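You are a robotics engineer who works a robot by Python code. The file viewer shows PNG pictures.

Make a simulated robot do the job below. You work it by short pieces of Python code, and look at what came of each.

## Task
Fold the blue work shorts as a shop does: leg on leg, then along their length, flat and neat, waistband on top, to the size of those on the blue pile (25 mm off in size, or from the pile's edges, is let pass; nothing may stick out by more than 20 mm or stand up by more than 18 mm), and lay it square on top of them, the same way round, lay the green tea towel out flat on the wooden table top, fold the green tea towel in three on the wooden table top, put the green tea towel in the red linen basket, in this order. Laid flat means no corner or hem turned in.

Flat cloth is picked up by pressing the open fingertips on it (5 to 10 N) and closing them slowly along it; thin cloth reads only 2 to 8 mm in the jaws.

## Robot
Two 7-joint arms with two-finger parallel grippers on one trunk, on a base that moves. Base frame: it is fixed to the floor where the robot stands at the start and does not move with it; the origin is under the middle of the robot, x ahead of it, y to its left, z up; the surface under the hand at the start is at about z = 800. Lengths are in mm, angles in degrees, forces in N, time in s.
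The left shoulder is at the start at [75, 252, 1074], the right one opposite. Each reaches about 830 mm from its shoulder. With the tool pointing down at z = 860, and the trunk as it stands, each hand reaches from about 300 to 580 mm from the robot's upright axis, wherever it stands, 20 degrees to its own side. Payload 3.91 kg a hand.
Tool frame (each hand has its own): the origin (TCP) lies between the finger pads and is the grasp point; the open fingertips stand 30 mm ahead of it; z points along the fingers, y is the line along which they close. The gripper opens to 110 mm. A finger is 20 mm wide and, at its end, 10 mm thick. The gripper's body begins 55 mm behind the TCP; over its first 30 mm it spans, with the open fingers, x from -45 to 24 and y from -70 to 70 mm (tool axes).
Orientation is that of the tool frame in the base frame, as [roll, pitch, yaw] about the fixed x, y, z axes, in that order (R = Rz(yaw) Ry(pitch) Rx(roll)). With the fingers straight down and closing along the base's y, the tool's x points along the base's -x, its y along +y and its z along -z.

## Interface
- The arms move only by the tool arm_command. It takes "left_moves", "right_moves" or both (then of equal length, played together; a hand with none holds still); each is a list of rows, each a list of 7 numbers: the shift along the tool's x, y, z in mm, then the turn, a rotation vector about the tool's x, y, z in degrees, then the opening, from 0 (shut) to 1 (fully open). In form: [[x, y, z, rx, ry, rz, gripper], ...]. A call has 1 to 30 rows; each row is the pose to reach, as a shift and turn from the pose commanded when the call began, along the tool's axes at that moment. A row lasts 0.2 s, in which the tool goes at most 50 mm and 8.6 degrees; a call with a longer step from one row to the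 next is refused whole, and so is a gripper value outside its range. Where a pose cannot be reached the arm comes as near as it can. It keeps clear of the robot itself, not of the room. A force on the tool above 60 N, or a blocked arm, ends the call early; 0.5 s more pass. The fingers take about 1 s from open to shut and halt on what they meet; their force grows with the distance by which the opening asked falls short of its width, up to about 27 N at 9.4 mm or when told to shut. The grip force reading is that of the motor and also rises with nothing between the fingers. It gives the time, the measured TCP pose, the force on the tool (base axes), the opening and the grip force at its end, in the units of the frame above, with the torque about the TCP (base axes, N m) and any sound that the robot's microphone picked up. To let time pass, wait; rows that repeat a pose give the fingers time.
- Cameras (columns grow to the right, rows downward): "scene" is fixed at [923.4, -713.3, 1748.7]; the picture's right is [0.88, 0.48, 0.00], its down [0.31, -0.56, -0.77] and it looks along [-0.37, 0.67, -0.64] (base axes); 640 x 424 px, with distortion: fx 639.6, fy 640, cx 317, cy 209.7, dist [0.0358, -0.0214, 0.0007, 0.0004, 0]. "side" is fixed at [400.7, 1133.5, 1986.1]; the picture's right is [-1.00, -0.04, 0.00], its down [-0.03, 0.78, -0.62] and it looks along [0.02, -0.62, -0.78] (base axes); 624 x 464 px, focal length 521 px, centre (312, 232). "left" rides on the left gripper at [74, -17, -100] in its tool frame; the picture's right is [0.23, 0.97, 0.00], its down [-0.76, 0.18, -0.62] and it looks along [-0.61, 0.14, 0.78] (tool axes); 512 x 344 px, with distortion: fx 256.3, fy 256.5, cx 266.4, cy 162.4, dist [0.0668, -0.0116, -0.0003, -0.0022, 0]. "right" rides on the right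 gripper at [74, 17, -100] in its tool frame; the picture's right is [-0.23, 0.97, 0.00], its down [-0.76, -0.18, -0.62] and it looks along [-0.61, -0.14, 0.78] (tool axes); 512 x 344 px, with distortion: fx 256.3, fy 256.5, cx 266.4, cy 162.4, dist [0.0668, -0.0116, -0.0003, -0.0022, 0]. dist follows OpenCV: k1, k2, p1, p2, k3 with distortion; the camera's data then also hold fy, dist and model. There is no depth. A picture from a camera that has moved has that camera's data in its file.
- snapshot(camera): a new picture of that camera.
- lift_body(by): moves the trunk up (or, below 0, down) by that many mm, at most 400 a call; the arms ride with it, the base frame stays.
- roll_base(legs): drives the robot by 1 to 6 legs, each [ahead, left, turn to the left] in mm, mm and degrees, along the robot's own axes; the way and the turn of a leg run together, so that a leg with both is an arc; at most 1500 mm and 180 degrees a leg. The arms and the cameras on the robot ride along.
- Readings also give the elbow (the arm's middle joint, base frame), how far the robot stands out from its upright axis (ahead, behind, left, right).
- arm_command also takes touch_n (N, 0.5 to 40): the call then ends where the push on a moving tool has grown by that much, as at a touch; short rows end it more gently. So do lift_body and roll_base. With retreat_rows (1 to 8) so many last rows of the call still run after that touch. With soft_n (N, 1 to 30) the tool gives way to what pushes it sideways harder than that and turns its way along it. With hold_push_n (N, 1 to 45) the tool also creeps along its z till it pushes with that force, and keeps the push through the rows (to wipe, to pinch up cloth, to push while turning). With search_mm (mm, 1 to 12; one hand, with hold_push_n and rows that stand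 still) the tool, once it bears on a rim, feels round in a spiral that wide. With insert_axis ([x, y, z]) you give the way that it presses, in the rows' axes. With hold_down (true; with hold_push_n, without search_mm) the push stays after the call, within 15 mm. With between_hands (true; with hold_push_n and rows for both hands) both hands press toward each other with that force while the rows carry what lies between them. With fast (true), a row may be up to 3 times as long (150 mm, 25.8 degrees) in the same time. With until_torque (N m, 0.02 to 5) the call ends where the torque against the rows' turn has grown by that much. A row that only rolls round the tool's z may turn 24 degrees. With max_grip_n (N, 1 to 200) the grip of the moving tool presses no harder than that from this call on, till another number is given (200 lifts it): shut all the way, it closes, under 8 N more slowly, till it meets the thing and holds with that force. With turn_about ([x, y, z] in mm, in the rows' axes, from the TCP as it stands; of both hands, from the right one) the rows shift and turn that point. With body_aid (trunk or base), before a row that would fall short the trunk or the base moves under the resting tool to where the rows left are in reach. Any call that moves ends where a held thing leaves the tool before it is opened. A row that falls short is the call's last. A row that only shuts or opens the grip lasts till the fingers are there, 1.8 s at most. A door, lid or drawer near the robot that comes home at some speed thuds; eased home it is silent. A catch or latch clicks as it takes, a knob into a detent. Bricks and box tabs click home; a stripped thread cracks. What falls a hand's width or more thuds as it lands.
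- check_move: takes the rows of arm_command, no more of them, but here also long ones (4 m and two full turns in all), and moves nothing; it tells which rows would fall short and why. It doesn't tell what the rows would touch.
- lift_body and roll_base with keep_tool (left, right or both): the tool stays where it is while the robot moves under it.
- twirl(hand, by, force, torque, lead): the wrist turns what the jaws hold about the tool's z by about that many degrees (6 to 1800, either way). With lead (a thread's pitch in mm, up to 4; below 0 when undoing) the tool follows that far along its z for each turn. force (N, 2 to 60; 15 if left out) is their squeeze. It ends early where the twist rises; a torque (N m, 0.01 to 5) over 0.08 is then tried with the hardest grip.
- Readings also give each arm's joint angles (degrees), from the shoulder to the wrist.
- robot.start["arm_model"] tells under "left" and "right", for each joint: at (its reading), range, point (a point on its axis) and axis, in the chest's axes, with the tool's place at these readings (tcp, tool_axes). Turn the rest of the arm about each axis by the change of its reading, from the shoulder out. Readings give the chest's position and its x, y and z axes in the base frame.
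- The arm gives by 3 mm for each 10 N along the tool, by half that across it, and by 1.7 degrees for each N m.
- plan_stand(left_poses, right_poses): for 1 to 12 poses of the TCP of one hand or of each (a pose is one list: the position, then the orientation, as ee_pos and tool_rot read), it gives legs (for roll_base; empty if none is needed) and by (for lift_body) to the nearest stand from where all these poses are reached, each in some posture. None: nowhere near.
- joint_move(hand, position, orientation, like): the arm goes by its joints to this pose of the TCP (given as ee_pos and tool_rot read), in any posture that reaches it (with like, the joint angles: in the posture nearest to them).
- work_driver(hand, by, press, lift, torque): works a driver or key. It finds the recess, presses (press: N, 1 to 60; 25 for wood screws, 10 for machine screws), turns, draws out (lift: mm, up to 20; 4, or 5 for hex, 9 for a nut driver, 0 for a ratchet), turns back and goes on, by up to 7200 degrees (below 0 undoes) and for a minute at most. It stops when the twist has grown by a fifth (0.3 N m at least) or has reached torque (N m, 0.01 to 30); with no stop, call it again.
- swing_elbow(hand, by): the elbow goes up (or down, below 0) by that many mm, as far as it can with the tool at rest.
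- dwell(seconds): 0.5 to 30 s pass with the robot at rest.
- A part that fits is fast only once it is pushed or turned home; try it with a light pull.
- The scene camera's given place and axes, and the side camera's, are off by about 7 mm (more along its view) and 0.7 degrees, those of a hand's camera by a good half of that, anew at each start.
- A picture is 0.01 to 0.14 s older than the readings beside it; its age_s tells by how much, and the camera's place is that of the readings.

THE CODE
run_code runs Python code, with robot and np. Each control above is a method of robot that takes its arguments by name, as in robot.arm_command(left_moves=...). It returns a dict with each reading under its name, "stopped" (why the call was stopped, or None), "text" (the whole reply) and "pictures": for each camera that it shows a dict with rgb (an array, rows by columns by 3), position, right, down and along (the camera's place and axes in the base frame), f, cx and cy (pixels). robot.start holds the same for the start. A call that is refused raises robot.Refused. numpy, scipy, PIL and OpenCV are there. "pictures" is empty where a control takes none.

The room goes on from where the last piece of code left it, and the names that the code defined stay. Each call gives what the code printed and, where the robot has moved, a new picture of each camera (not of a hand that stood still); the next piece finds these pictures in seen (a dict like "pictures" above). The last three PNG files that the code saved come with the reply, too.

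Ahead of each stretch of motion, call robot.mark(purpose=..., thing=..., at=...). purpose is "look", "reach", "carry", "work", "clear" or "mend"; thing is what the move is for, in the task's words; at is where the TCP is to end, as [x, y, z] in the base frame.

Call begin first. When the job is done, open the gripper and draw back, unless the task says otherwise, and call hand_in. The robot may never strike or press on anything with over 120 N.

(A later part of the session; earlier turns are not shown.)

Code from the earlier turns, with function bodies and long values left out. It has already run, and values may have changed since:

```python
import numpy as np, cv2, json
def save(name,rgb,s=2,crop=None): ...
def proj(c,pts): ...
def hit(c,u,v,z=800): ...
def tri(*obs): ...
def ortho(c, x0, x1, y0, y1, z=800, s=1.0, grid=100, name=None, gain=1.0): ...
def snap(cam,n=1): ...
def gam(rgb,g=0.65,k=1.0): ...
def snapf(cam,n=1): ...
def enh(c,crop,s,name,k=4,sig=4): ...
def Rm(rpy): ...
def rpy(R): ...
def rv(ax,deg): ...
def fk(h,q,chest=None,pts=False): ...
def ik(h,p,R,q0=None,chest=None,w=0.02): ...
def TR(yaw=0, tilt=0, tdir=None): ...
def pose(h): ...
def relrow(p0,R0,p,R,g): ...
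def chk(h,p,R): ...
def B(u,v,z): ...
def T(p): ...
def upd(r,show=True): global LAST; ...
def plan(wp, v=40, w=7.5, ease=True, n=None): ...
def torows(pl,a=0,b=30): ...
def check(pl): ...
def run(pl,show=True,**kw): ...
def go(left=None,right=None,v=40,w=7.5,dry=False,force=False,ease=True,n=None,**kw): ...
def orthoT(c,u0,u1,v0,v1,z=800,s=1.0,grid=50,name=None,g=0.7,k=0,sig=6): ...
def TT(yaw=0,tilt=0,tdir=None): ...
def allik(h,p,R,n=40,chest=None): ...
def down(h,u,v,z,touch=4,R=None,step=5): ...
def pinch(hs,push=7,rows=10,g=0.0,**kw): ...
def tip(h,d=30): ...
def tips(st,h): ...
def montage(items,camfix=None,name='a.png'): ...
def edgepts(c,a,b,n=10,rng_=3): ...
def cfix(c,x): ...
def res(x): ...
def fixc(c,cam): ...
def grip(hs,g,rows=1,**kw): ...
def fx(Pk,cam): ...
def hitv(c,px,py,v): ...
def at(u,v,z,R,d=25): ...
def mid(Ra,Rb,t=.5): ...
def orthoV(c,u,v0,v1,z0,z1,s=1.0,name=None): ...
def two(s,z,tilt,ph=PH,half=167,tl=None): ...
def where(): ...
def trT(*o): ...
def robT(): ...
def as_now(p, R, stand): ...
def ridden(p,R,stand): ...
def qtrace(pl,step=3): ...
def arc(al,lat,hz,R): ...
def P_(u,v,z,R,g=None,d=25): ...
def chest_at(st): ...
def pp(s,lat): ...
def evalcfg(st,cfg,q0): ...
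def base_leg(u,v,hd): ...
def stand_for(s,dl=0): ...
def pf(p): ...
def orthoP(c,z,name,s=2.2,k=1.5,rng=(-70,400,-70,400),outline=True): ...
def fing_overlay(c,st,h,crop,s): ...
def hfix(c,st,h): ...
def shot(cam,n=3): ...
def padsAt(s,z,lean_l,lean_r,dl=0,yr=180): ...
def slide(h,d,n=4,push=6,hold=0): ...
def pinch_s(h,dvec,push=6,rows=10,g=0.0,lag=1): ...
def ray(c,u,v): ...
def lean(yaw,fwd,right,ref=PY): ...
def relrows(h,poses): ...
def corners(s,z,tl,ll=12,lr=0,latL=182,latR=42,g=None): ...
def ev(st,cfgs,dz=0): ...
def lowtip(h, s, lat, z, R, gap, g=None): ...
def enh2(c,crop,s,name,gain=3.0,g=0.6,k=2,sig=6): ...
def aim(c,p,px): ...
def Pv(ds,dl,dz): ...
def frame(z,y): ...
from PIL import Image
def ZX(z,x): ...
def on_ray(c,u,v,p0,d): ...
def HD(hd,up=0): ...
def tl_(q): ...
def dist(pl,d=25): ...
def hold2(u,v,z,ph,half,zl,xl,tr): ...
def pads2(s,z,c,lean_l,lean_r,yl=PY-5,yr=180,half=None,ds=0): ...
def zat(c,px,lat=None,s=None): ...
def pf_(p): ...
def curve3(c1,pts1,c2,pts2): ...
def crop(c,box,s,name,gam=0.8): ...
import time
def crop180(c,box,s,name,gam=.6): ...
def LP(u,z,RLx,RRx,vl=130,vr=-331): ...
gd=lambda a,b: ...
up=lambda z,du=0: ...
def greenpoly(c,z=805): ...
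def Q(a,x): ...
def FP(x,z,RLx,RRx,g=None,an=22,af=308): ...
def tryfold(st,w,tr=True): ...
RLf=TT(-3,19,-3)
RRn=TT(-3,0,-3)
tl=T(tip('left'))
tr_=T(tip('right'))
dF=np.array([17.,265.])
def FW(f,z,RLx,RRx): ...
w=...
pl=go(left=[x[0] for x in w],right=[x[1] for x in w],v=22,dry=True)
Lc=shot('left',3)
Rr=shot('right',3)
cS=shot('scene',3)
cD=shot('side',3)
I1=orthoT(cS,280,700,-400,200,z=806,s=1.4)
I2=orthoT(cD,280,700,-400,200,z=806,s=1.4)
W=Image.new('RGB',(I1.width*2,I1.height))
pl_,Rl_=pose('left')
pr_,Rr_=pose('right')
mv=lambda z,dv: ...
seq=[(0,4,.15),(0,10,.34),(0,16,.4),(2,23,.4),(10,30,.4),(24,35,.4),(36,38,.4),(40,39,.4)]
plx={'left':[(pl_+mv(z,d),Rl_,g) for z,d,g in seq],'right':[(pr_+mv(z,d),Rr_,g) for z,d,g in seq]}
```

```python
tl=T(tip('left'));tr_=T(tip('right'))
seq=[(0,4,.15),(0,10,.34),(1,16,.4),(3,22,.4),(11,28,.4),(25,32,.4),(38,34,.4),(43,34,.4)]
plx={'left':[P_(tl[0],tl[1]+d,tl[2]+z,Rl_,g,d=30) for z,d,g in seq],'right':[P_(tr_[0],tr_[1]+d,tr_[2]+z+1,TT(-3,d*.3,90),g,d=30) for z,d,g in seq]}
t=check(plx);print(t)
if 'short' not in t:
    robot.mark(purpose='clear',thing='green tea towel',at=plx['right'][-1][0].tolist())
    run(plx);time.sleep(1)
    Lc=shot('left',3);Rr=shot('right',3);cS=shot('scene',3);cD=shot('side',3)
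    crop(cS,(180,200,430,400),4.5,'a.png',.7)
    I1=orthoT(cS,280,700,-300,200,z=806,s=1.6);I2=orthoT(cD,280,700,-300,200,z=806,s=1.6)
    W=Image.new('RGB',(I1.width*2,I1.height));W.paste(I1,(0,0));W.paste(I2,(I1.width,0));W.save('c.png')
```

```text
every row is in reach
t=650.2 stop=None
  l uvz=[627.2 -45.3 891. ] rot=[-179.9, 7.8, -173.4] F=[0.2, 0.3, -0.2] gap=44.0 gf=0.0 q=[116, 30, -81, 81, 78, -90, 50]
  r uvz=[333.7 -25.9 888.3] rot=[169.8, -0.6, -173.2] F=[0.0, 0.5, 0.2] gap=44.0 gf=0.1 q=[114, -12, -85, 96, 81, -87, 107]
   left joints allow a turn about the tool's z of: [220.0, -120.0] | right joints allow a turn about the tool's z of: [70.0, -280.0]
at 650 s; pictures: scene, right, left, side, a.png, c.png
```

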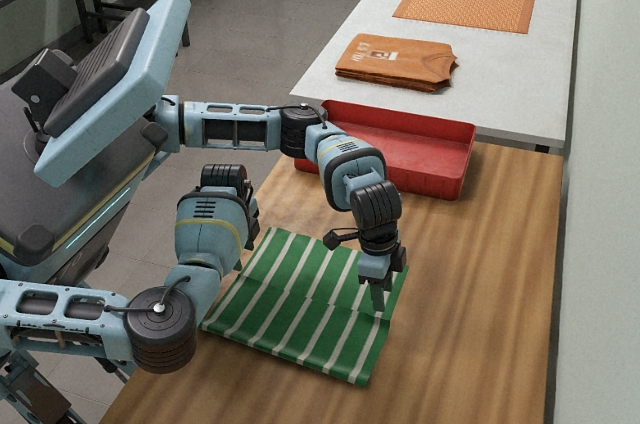

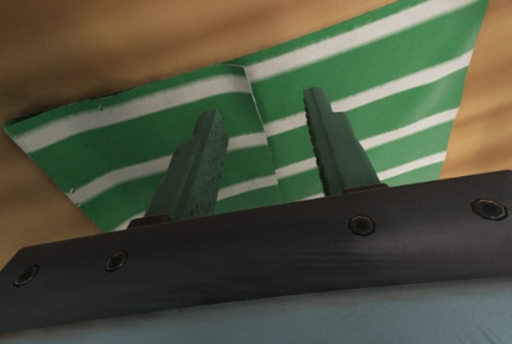

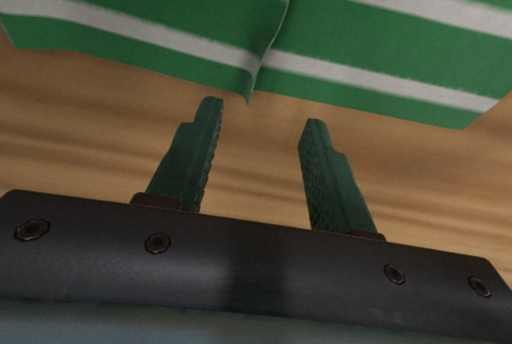

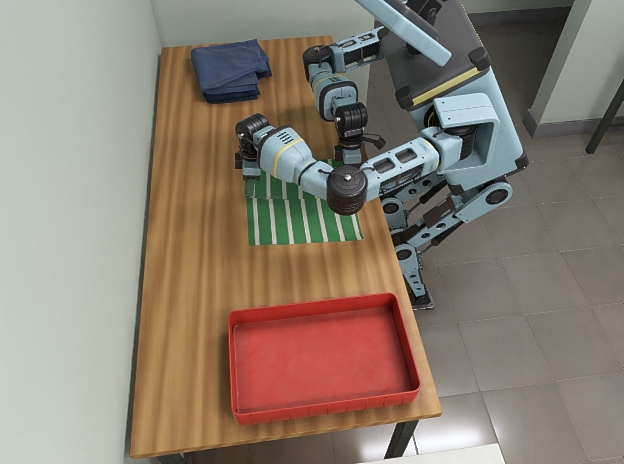

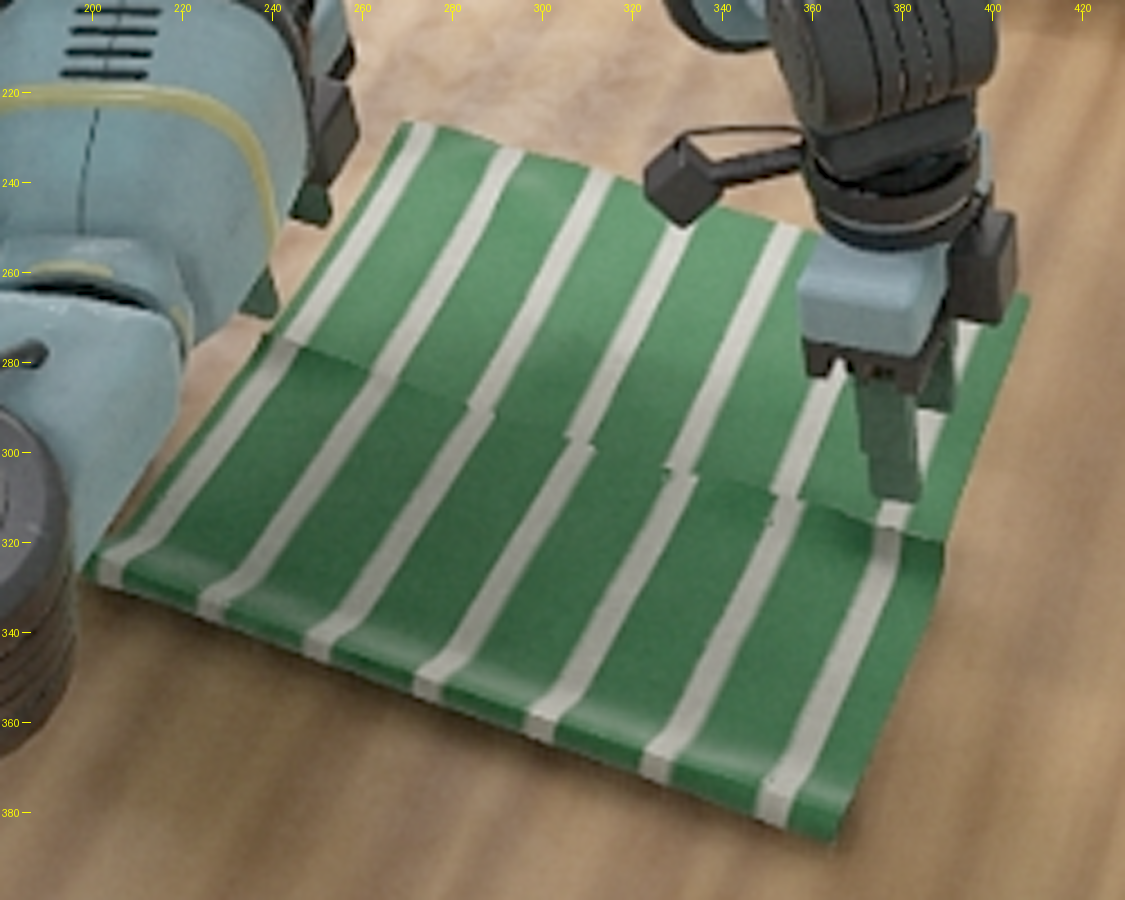

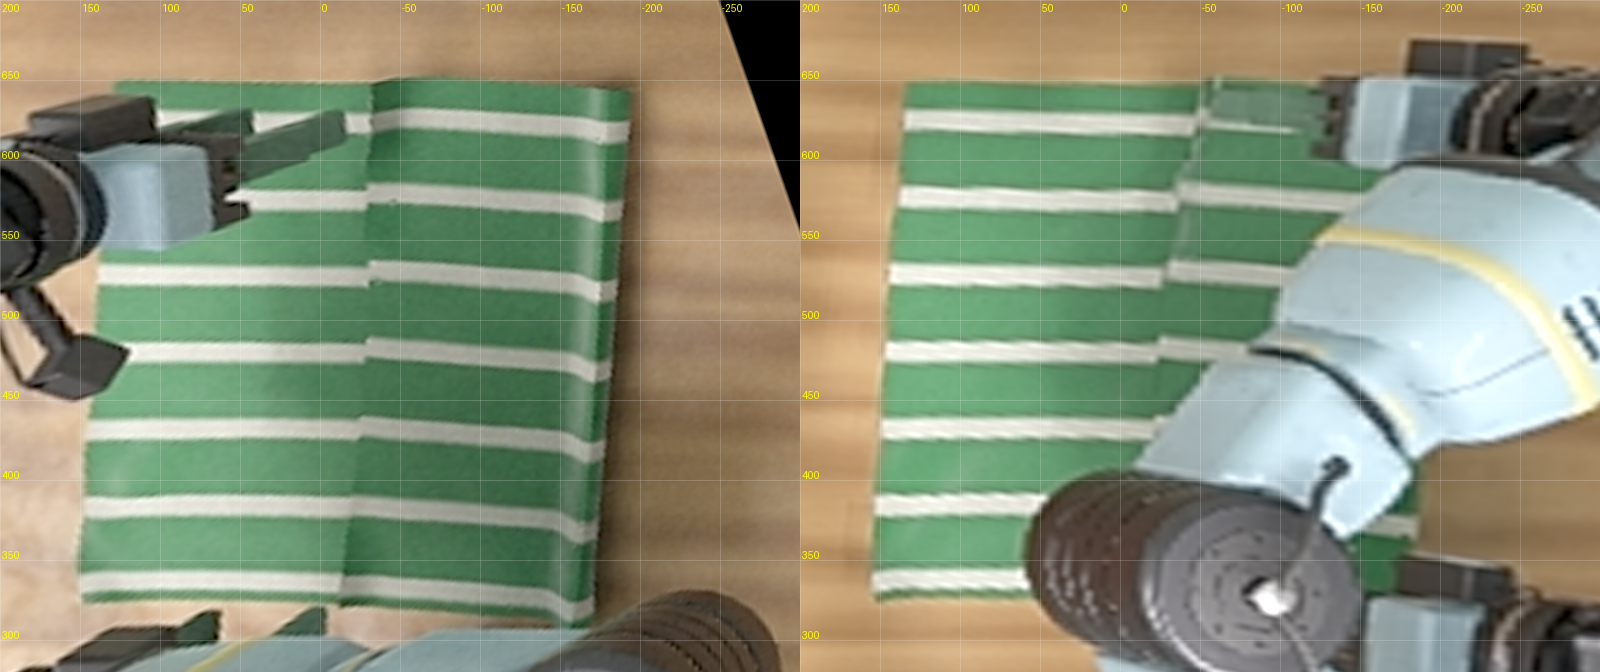

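```python
Lc=shot('left',5);cS=shot('scene',6);cD=shot('side',6)
crop(cS,(355,295,410,345),16,'a.png',.7);crop(cD,(232,170,285,212),18,'b.png',.7);crop(Lc,(190,0,330,125),7,'c.png',.6)
TD=np.array([323.,153.]);es=np.array([np.cos(np.radians(-3.6)),np.sin(np.radians(-3.6))]);el=-np.array([np.cos(np.radians(88)),np.sin(np.radians(88))])
for st in [(0,20,-3),(10,30,-3),(10,20,0),(15,40,-5)]:
    w=[FP(14,870,TT(-3,8,-3),TT(-3,0,-3)),FP(14,803,TT(-3,8,-3),TT(-3,0,-3)),FP(150,905,TT(-3,14,-3),TT(-3,0,-3)),FP(280,825,TT(-3,22,-25),TT(-3,0,-3)),FP(315,850,TT(-3,24,-30),TT(-3,0,-3)),FP(305,803,TT(-3,22,-3),TT(-3,0,-3))]
    tryfold(st,w)
```

```text
(0, 20, -3) left hand would fall short: row 6 (row 6: the arm would meet the robot's body; short by 44.0 mm and 10.0 degrees; no clear posture reaches the last pose from here; it does with the base 0.0 mm ahead and -100.0 to the left and the trunk moved by -150.0; with body_aid the robot looks for a place from which the rows are in reach)
   left ([111, 24, -84, 78, 74, -86, 54], 0) ([113, -20, -90, 43, 62, -75, 66], 7)
   right ([112, -9, -92, 97, 81, -90, 106], 0) ([109, 45, -90, 138, 78, -91, 93], 0)
(10, 30, -3) left hand would fall short: row 5, 6 (row 5: the arm would meet the robot's body; short by 5.0 mm and 0.0 degrees; no clear posture reaches the last pose from here; it does with the base 0.0 mm ahead and -100.0 to the left and the trunk moved by -150.0; with body_aid the robot looks for a place from which the rows are in reach)
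   left ([111, 24, -84, 80, 74, -86, 56], 0) ([112, -20, -90, 45, 61, -75, 68], 9)
   right ([112, -8, -92, 101, 81, -91, 108], 0) ([109, 47, -89, 140, 78, -91, 93], 0)
(10, 20, 0) left hand would fall short: row 5, 6 (row 5: the arm would meet the robot's body; short by 29.0 mm and 2.0 degrees; no clear posture reaches the last pose from here; it does with the base 0.0 mm ahead and -100.0 to the left and the trunk moved by -150.0; with body_aid the robot looks for a place from which the rows are in reach)
   left ([111, 20, -84, 77, 74, -86, 53], 0) ([112, -20, -90, 48, 61, -74, 68], 15)
   right ([112, -6, -92, 101, 81, -91, 111], 0) ([106, 49, -86, 141, 78, -93, 95], 3)
(15, 40, -5) left hand would fall short: row 6 (row 6: the arm would meet the robot's body; short by 38.0 mm and 8.0 degrees; no clear posture reaches the last pose from here; it does with the base 0.0 mm ahead and -100.0 to the left and the trunk moved by -150.0; with body_aid the robot looks for a place from which the rows are in reach)
   left ([111, 26, -84, 84, 73, -86, 59], 0) ([112, -20, -90, 44, 61, -76, 69], 6)
   right ([112, -8, -93, 102, 81, -90, 108], 0) ([109, 47, -90, 140, 78, -91, 91], 0)
at 650 s; pictures: scene, side, a.png, b.png, c.png
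```

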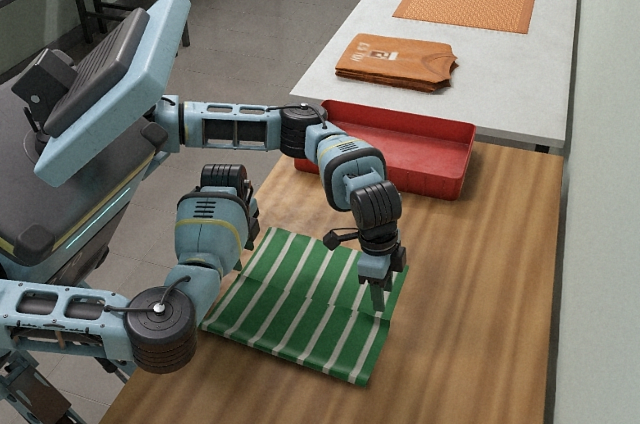

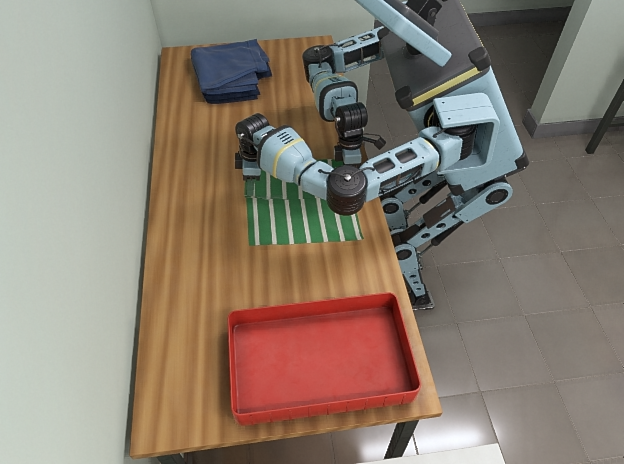

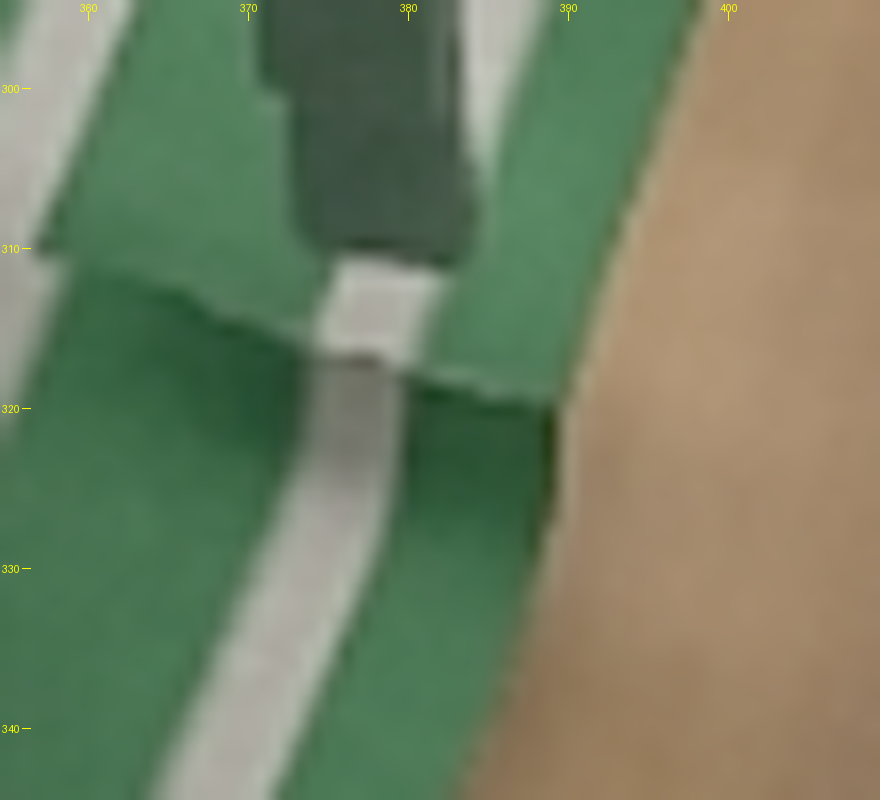

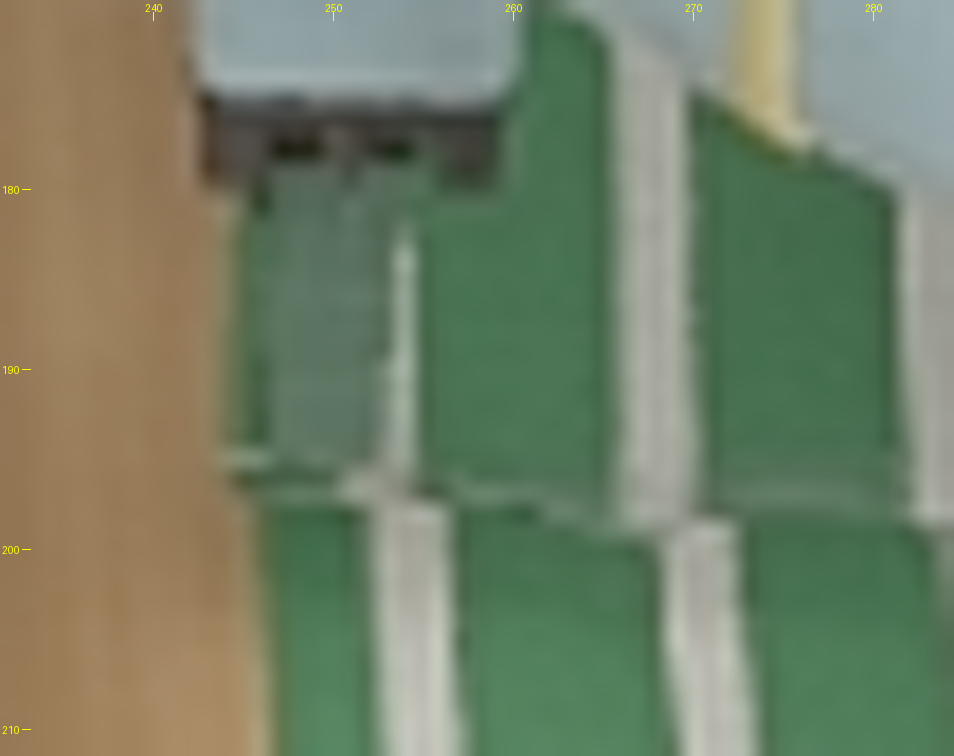

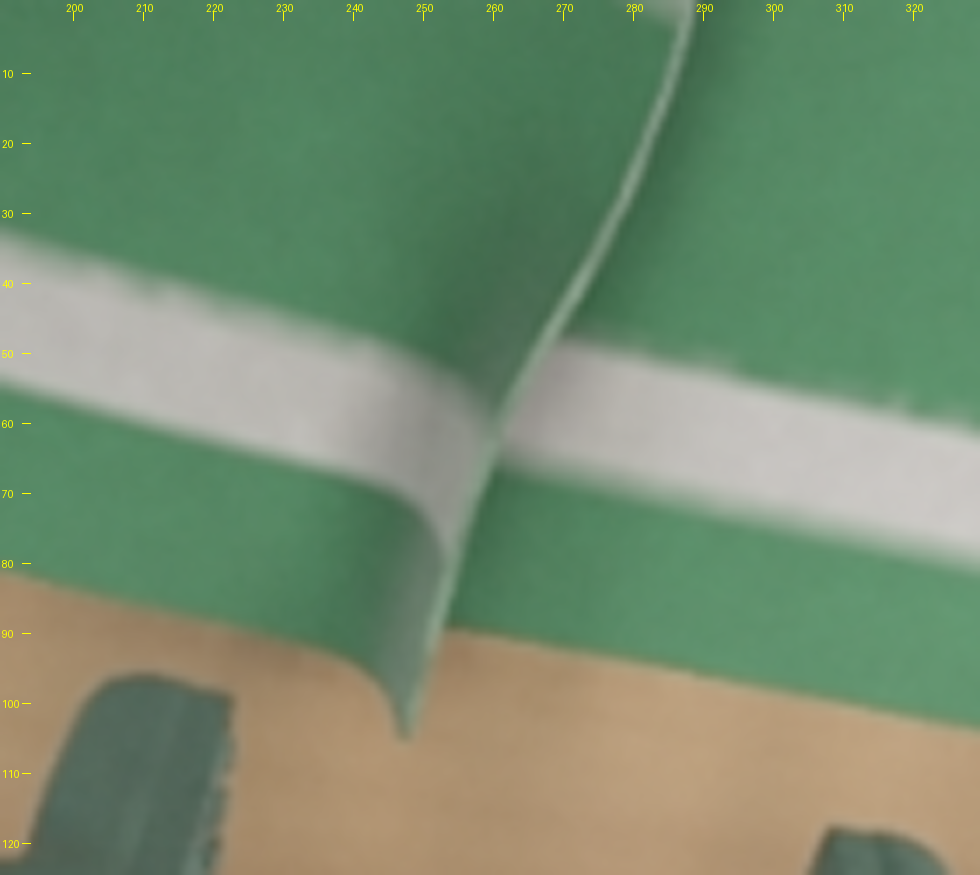

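```python
print('C tip',trT((cS,389.5,320),(cD,243.5,195)),'own',T(hit(Lc,247.5,105,820)).round(0),'base',T(hit(Lc,241,94,808)).round(0),'edge',T(hit(Lc,287,2,809)).round(0))
Rp=TT(-3,3,-3)
w=[P_(631,-44,830,Rp,d=30)]
robot.mark(purpose='mend',thing='green tea towel',at=at(631,-20,806,Rp,30).tolist())
print(check(plan({'left':w})))
print(T(tip('left')),T(tip('left')-pose('left')[1][:,1]*27))
```

```text
C tip (array([651.1, -46.1, 822.5]), [1.1, 1.1]) own [648. -55. 820.] base [648. -61. 808.] edge [585. -41. 809.]
every row is in reach
[631.29232498 -45.60205406 861.27761006] [629.82581317 -72.56215724 861.32429792]
at 650 s; pictures: scene, side
```

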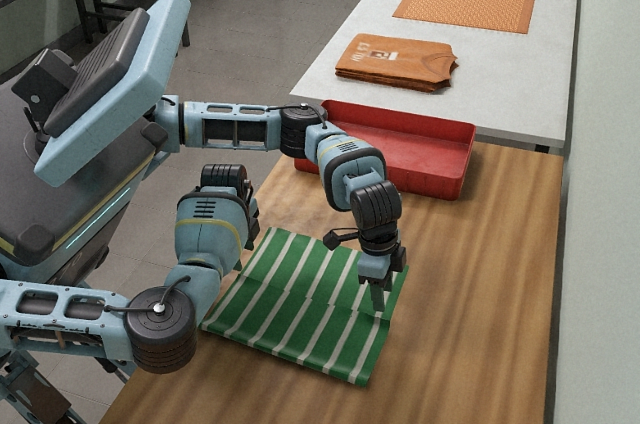

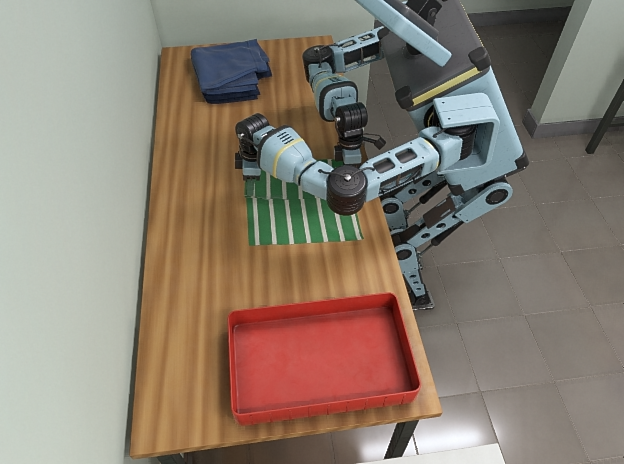

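```python
go(left=[P_(637,-42,820,Rp,d=30)],v=18)
go(left=[P_(637,-20,800,Rp,d=30)],ease=False,n=6,touch_n=4)
print(T(tip('left')))
robot.mark(purpose='clear',thing='green tea towel',at=at(634,-8,860,Rp,30).tolist())
p0=T(tip('left'))
go(left=[P_(p0[0],p0[1]+3,p0[2]+18,Rp,d=30),P_(634,-8,860,TT(-3,7,-3),d=30)],v=20)
Lc=shot('left',4);cS=shot('scene',4)
crop(cS,(340,280,420,350),12,'a.png',.7);crop(Lc,(130,0,330,125),5,'c.png',.6)
```

```text
t=651.4 stop=None
  l uvz=[635.3 -41.7 849.2] rot=[179.7, 3.0, -173.4] F=[-0.1, 0.5, 0.2] gap=44.0 gf=0.0 q=[112, 27, -81, 73, 79, -90, 45]
  r uvz=[333.6 -25.9 888. ] rot=[169.8, -0.6, -173.2] F=[0.5, 0.4, 0.1] gap=44.0 gf=0.1 q=[114, -12, -85, 96, 81, -87, 107]
   left joints allow a turn about the tool's z of: [210.0, -130.0]
t=653.0 stop=None
  l uvz=[635.3 -21.4 832. ] rot=[-179.4, 2.9, -173.4] F=[-0.1, -0.9, 3.2] gap=44.3 gf=0.4 q=[110, 30, -81, 73, 78, -88, 43]
  r uvz=[333.5 -26.2 888.1] rot=[169.8, -0.6, -173.2] F=[0.6, 0.1, 0.2] gap=44.0 gf=0.0 q=[114, -12, -85, 96, 81, -87, 107]
   left joints allow a turn about the tool's z of: [210.0, -130.0]
[636.76777757 -21.83845275 802.0400621 ]
t=654.3 stop=None
  l uvz=[630.   -7.2 888.5] rot=[179.5, 6.9, -173.0] F=[0.0, 0.2, -0.4] gap=44.0 gf=0.1 q=[115, 34, -80, 81, 78, -91, 46]
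  r uvz=[333.7 -25.9 887.9] rot=[169.8, -0.6, -173.2] F=[0.3, 0.1, 0.4] gap=44.0 gf=0.0 q=[114, -12, -85, 96, 81, -87, 107]
   left joints allow a turn about the tool's z of: [210.0, -130.0]
at 654 s; pictures: scene, left, side, a.png, c.png
```

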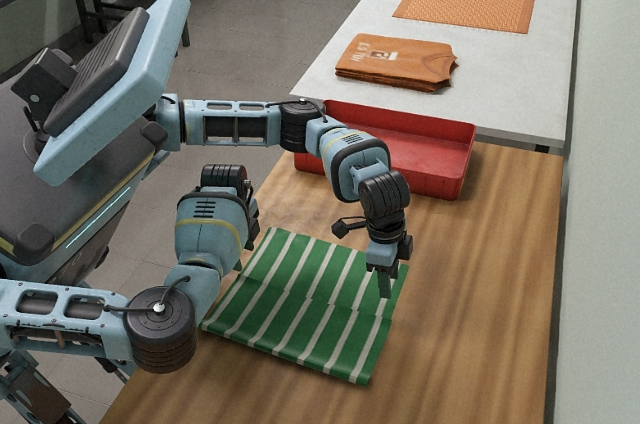

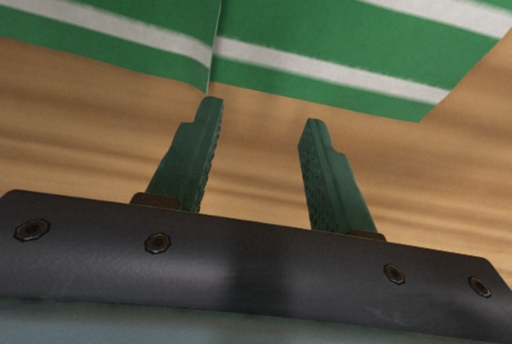

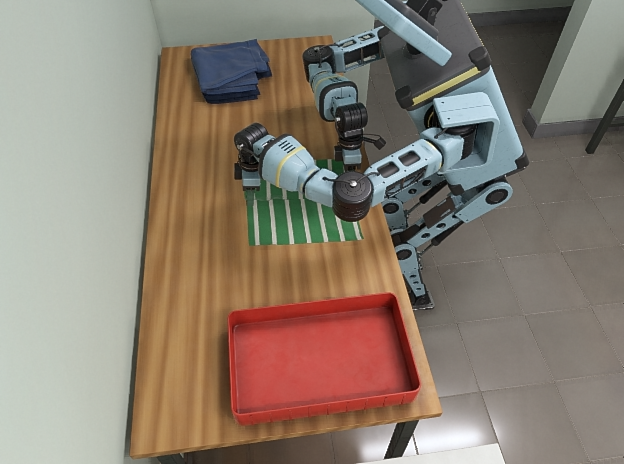

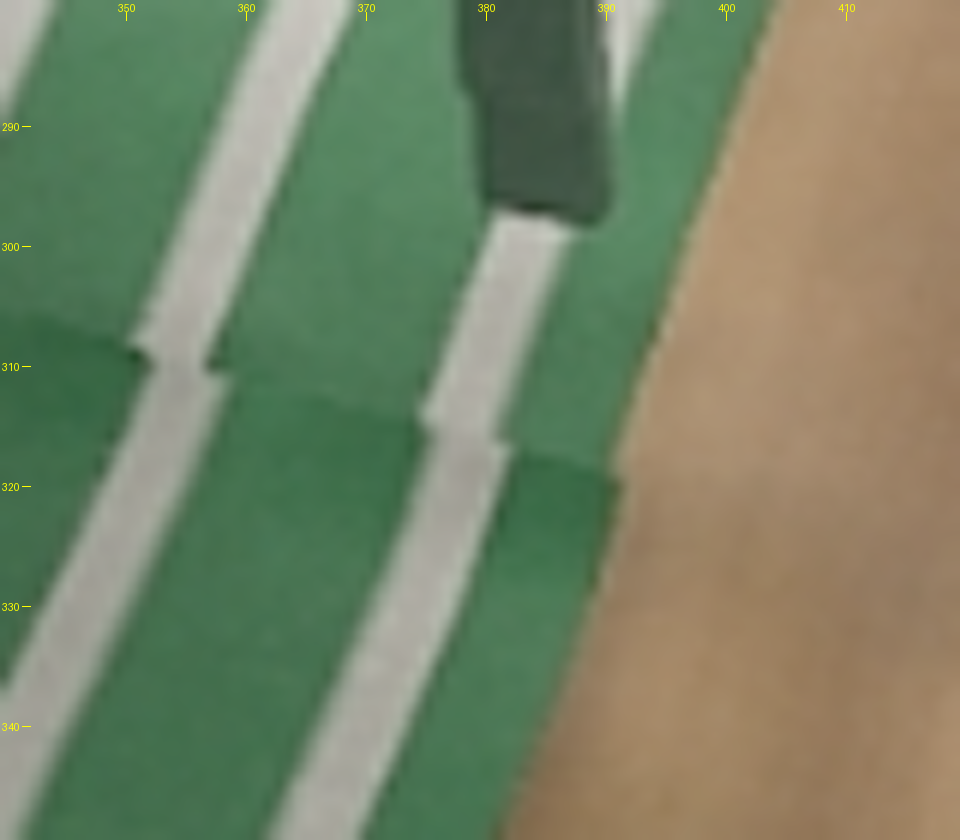

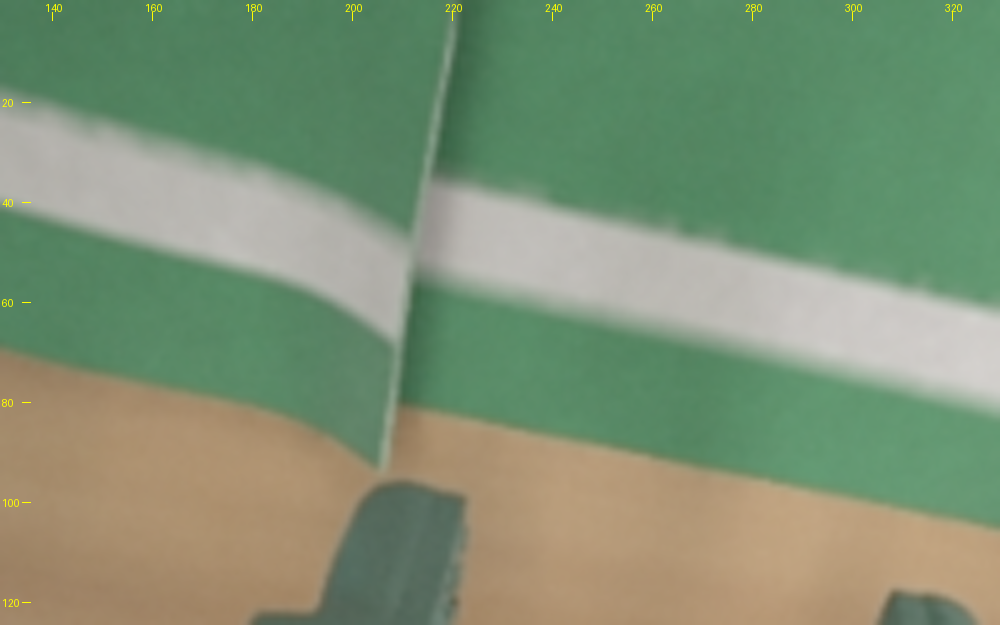

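```python
st=(0,12,-3)
RLf=TT(-3.5,6,-3.5);RRn=TT(-3.5,0,-3)
a=FP(14,848,RLf,RRn,0.4)
robot.mark(purpose='reach',thing='green tea towel',at=FP(14,803,RLf,RRn)[1][0].tolist())
upd(robot.roll_base(legs=[base_leg(*st)]),False);where();print(T(tip('left')),T(tip('right')))
go(left=[a[0]],right=[a[1]],v=25)
Lc=shot('left',4);Rr=shot('right',4);cS=shot('scene',2);cD=shot('side',2)
orthoT(Lc,570,690,-70,190,z=803,s=4.5,grid=10,name='a.png');orthoT(Rr,290,410,-50,210,z=803,s=4.5,grid=10,name='b.png')
print(T(tip('left')),T(tip('right')))
```

```text
robot uv [ 2. 15.] hd -2.7 chest [  58.   10. 1089.] elbows [ 386.  408. 1051.] [ 384. -158. 1041.] [-342.0, 172.0]
[636.67868887 196.63668303 858.11841378] [336.55167654 183.25306192 858.47575068]
t=658.2 stop=None
  l uvz=[627.1 120.  877.4] rot=[179.8, 5.9, -174.0] F=[0.5, 0.2, -0.2] gap=44.0 gf=0.0 q=[114, 24, -80, 77, 77, -92, 51]
  r uvz=[344.4 138.2 877.6] rot=[180.0, 0.2, -173.6] F=[0.3, 0.4, 0.3] gap=44.0 gf=0.0 q=[116, -11, -87, 96, 85, -94, 107]
   left joints allow a turn about the tool's z of: [220.0, -120.0] | right joints allow a turn about the tool's z of: [70.0, -270.0]
[630.16096364 119.86470598 847.55909729] [344.52146927 138.23981415 847.60018277]
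at 658 s; pictures: scene, right, left, side, a.png, b.png
```

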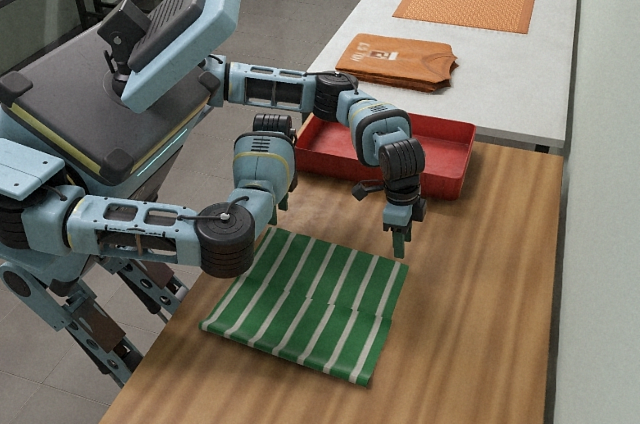

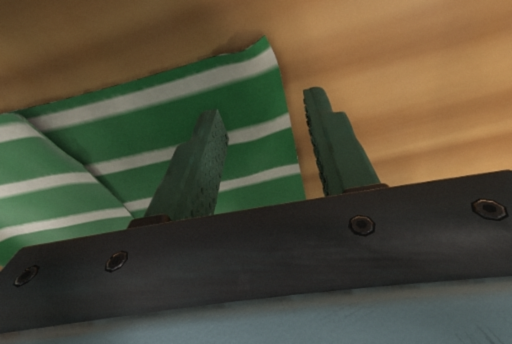

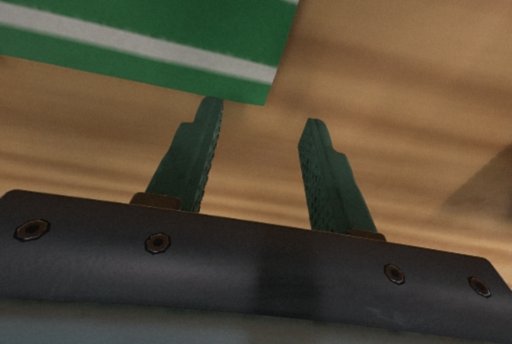

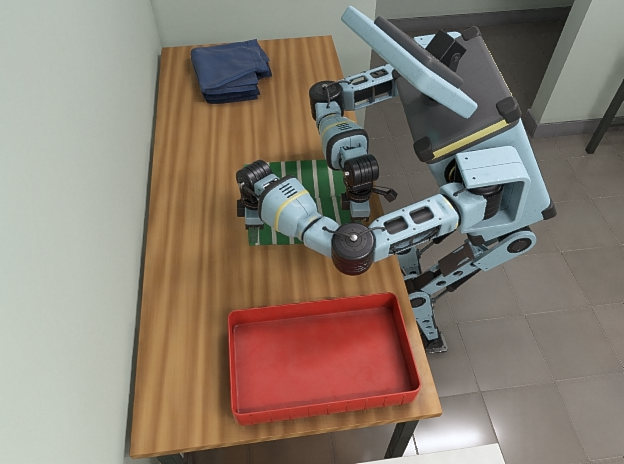

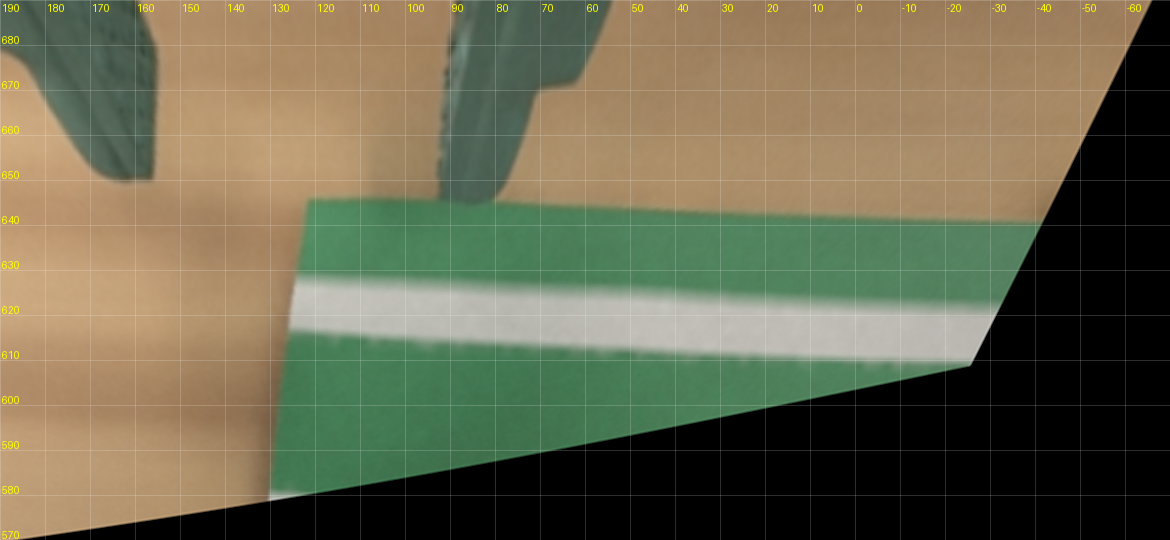

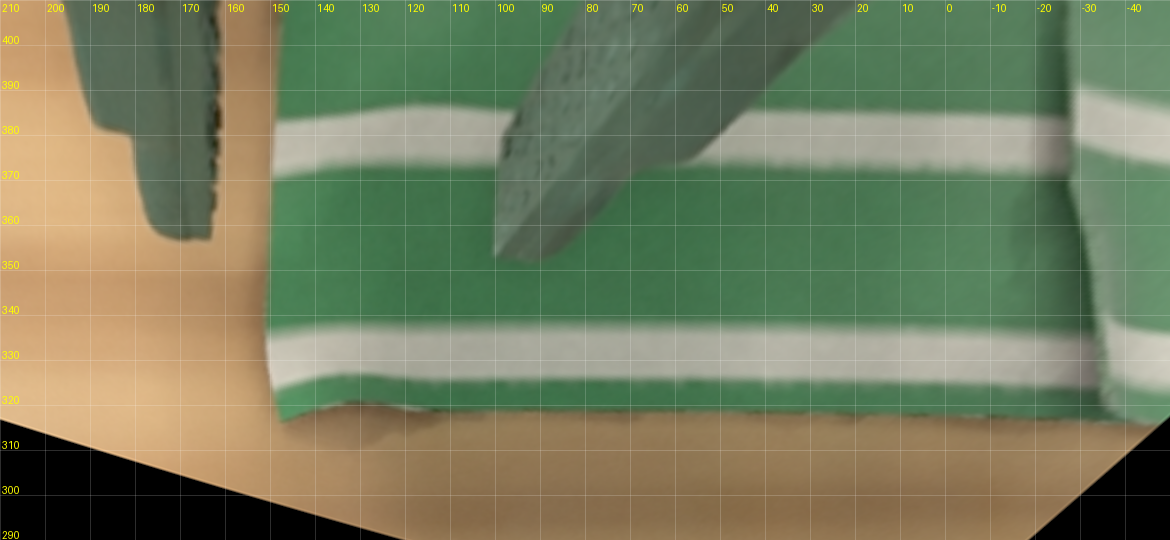

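```python
go(left=[P_(625,110.5,813,RLf,d=30)],right=[P_(339,136,812,RRn,d=30)],v=18)
go(left=[P_(625,110.5,799,RLf,d=30)],right=[P_(339,136,798,RRn,d=30)],ease=False,n=4,touch_n=4)
Lc=shot('left',3);Rr=shot('right',3)
crop(Lc,(150,30,380,190),4.5,'a.png',.6);crop(Rr,(150,30,380,190),4.5,'b.png',.6)
print(T(tip('left')),T(tip('right')))
```

```text
t=660.1 stop=None
  l uvz=[621.9 111.2 843.1] rot=[-179.8, 6.0, -173.6] F=[0.0, 0.0, 0.0] gap=44.0 gf=0.0 q=[111, 23, -82, 77, 75, -88, 53]
  r uvz=[338.4 135.3 842.8] rot=[-179.9, -0.3, -174.1] F=[0.1, 0.6, 0.3] gap=44.0 gf=0.1 q=[112, -10, -91, 97, 82, -92, 108]
   left joints allow a turn about the tool's z of: [220.0, -120.0] | right joints allow a turn about the tool's z of: [70.0, -280.0]
t=661.6 stop=stopped in row 4 (right hand): the force on the tool changed by as much as was asked; the commanded pose now lies on the row's line, as far along as the tool got
  l uvz=[622.  111.1 832.1] rot=[-179.8, 6.0, -173.6] F=[0.7, 0.2, 0.4] gap=44.0 gf=0.0 q=[110, 23, -82, 77, 75, -87, 52]
  r uvz=[338.4 136.3 832. ] rot=[-180.0, 0.1, -173.6] F=[0.7, 0.6, 1.7] gap=44.0 gf=0.0 q=[111, -10, -92, 96, 80, -91, 107]
   left joints allow a turn about the tool's z of: [220.0, -120.0] | right joints allow a turn about the tool's z of: [70.0, -280.0] | stopped in row 4 (right hand): the force on the tool changed by as much as was asked; the commanded pose now lies on the row's line, as far along as the tool got
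[625.13402299 110.80110904 802.26452491] [338.46063778 136.32782865 802.00004569]
at 662 s; pictures: scene, right, left, side, a.png, b.png
```

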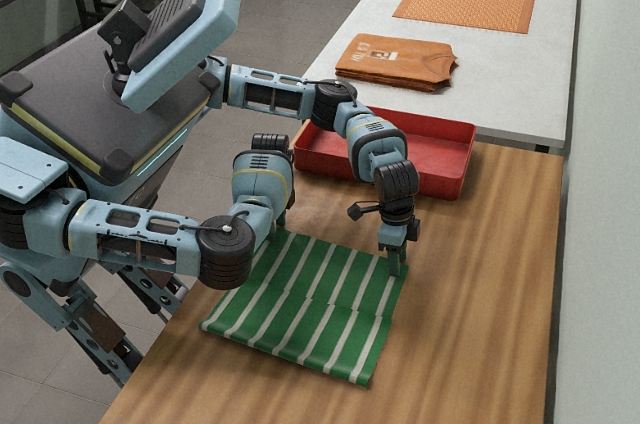

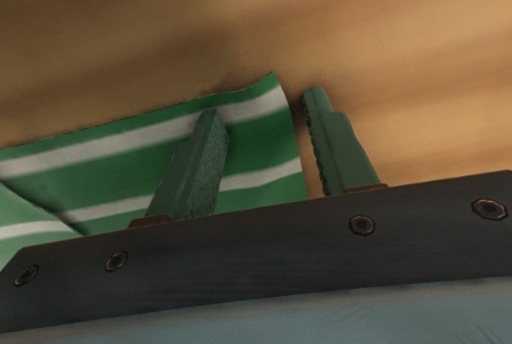

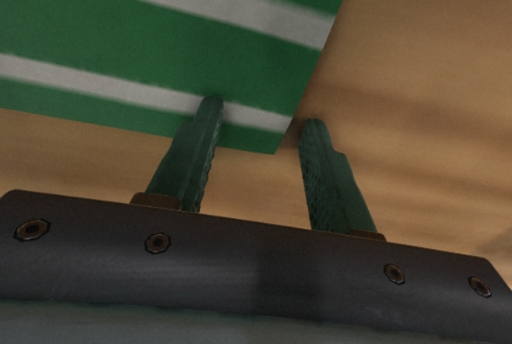

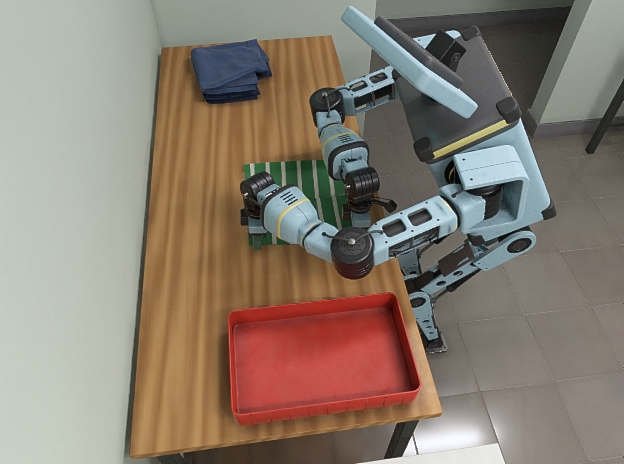

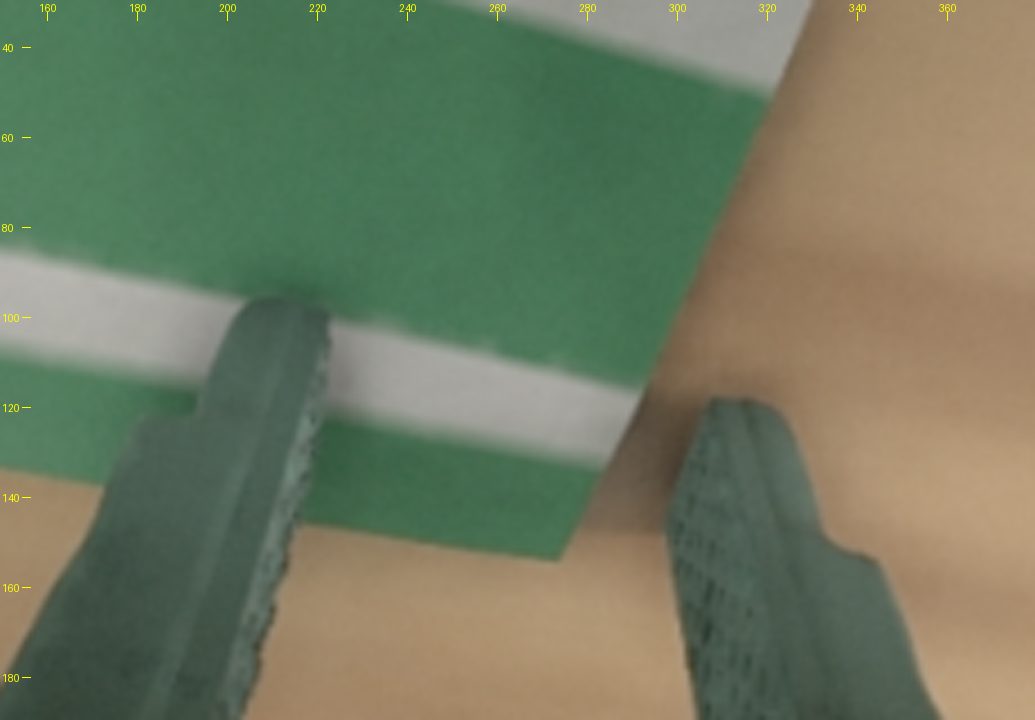

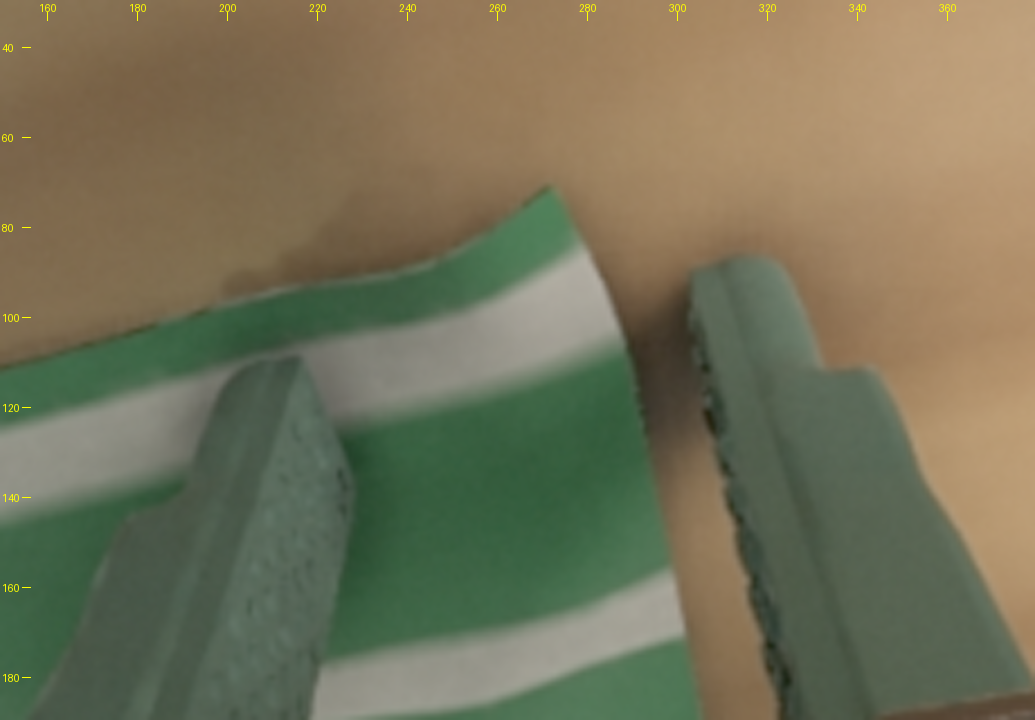

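```python
robot.mark(purpose='work',thing='green tea towel',at=pose('right')[0].tolist())
pinch(['left','right'],push=6,rows=6)
Lc=shot('left',3);Rr=shot('right',3);cS=shot('scene',4);cD=shot('side',4)
crop(Lc,(150,0,380,160),4.5,'a.png',.6);crop(Rr,(150,30,380,190),4.5,'b.png',.6)
I1=orthoT(cS,280,700,-250,200,z=808,s=1.9,grid=25);I2=orthoT(cD,280,700,-250,200,z=808,s=1.9,grid=25)
W=Image.new('RGB',(I1.width*2,I1.height));W.paste(I1,(0,0));W.paste(I2,(I1.width,0));W.save('c.png')
print(T(tip('left')),T(tip('right')))
```

```text
t=670.0 stop=None
  l uvz=[622.  109.2 831.7] rot=[-179.7, 6.1, -173.7] F=[-0.9, -1.5, 7.3] gap=2.5 gf=27.4 q=[110, 23, -82, 76, 74, -87, 52]
  r uvz=[338.9 135.4 831.5] rot=[179.9, 0.2, -173.6] F=[1.3, 0.0, 5.0] gap=2.5 gf=18.4 q=[111, -10, -92, 97, 80, -91, 107]
   left joints allow a turn about the tool's z of: [220.0, -120.0] | right joints allow a turn about the tool's z of: [70.0, -280.0]
[625.15794873 108.81691887 801.87027058] [338.97255511 135.48743125 801.50022846]
at 670 s; pictures: scene, right, left, side, a.png, b.png, c.png
```

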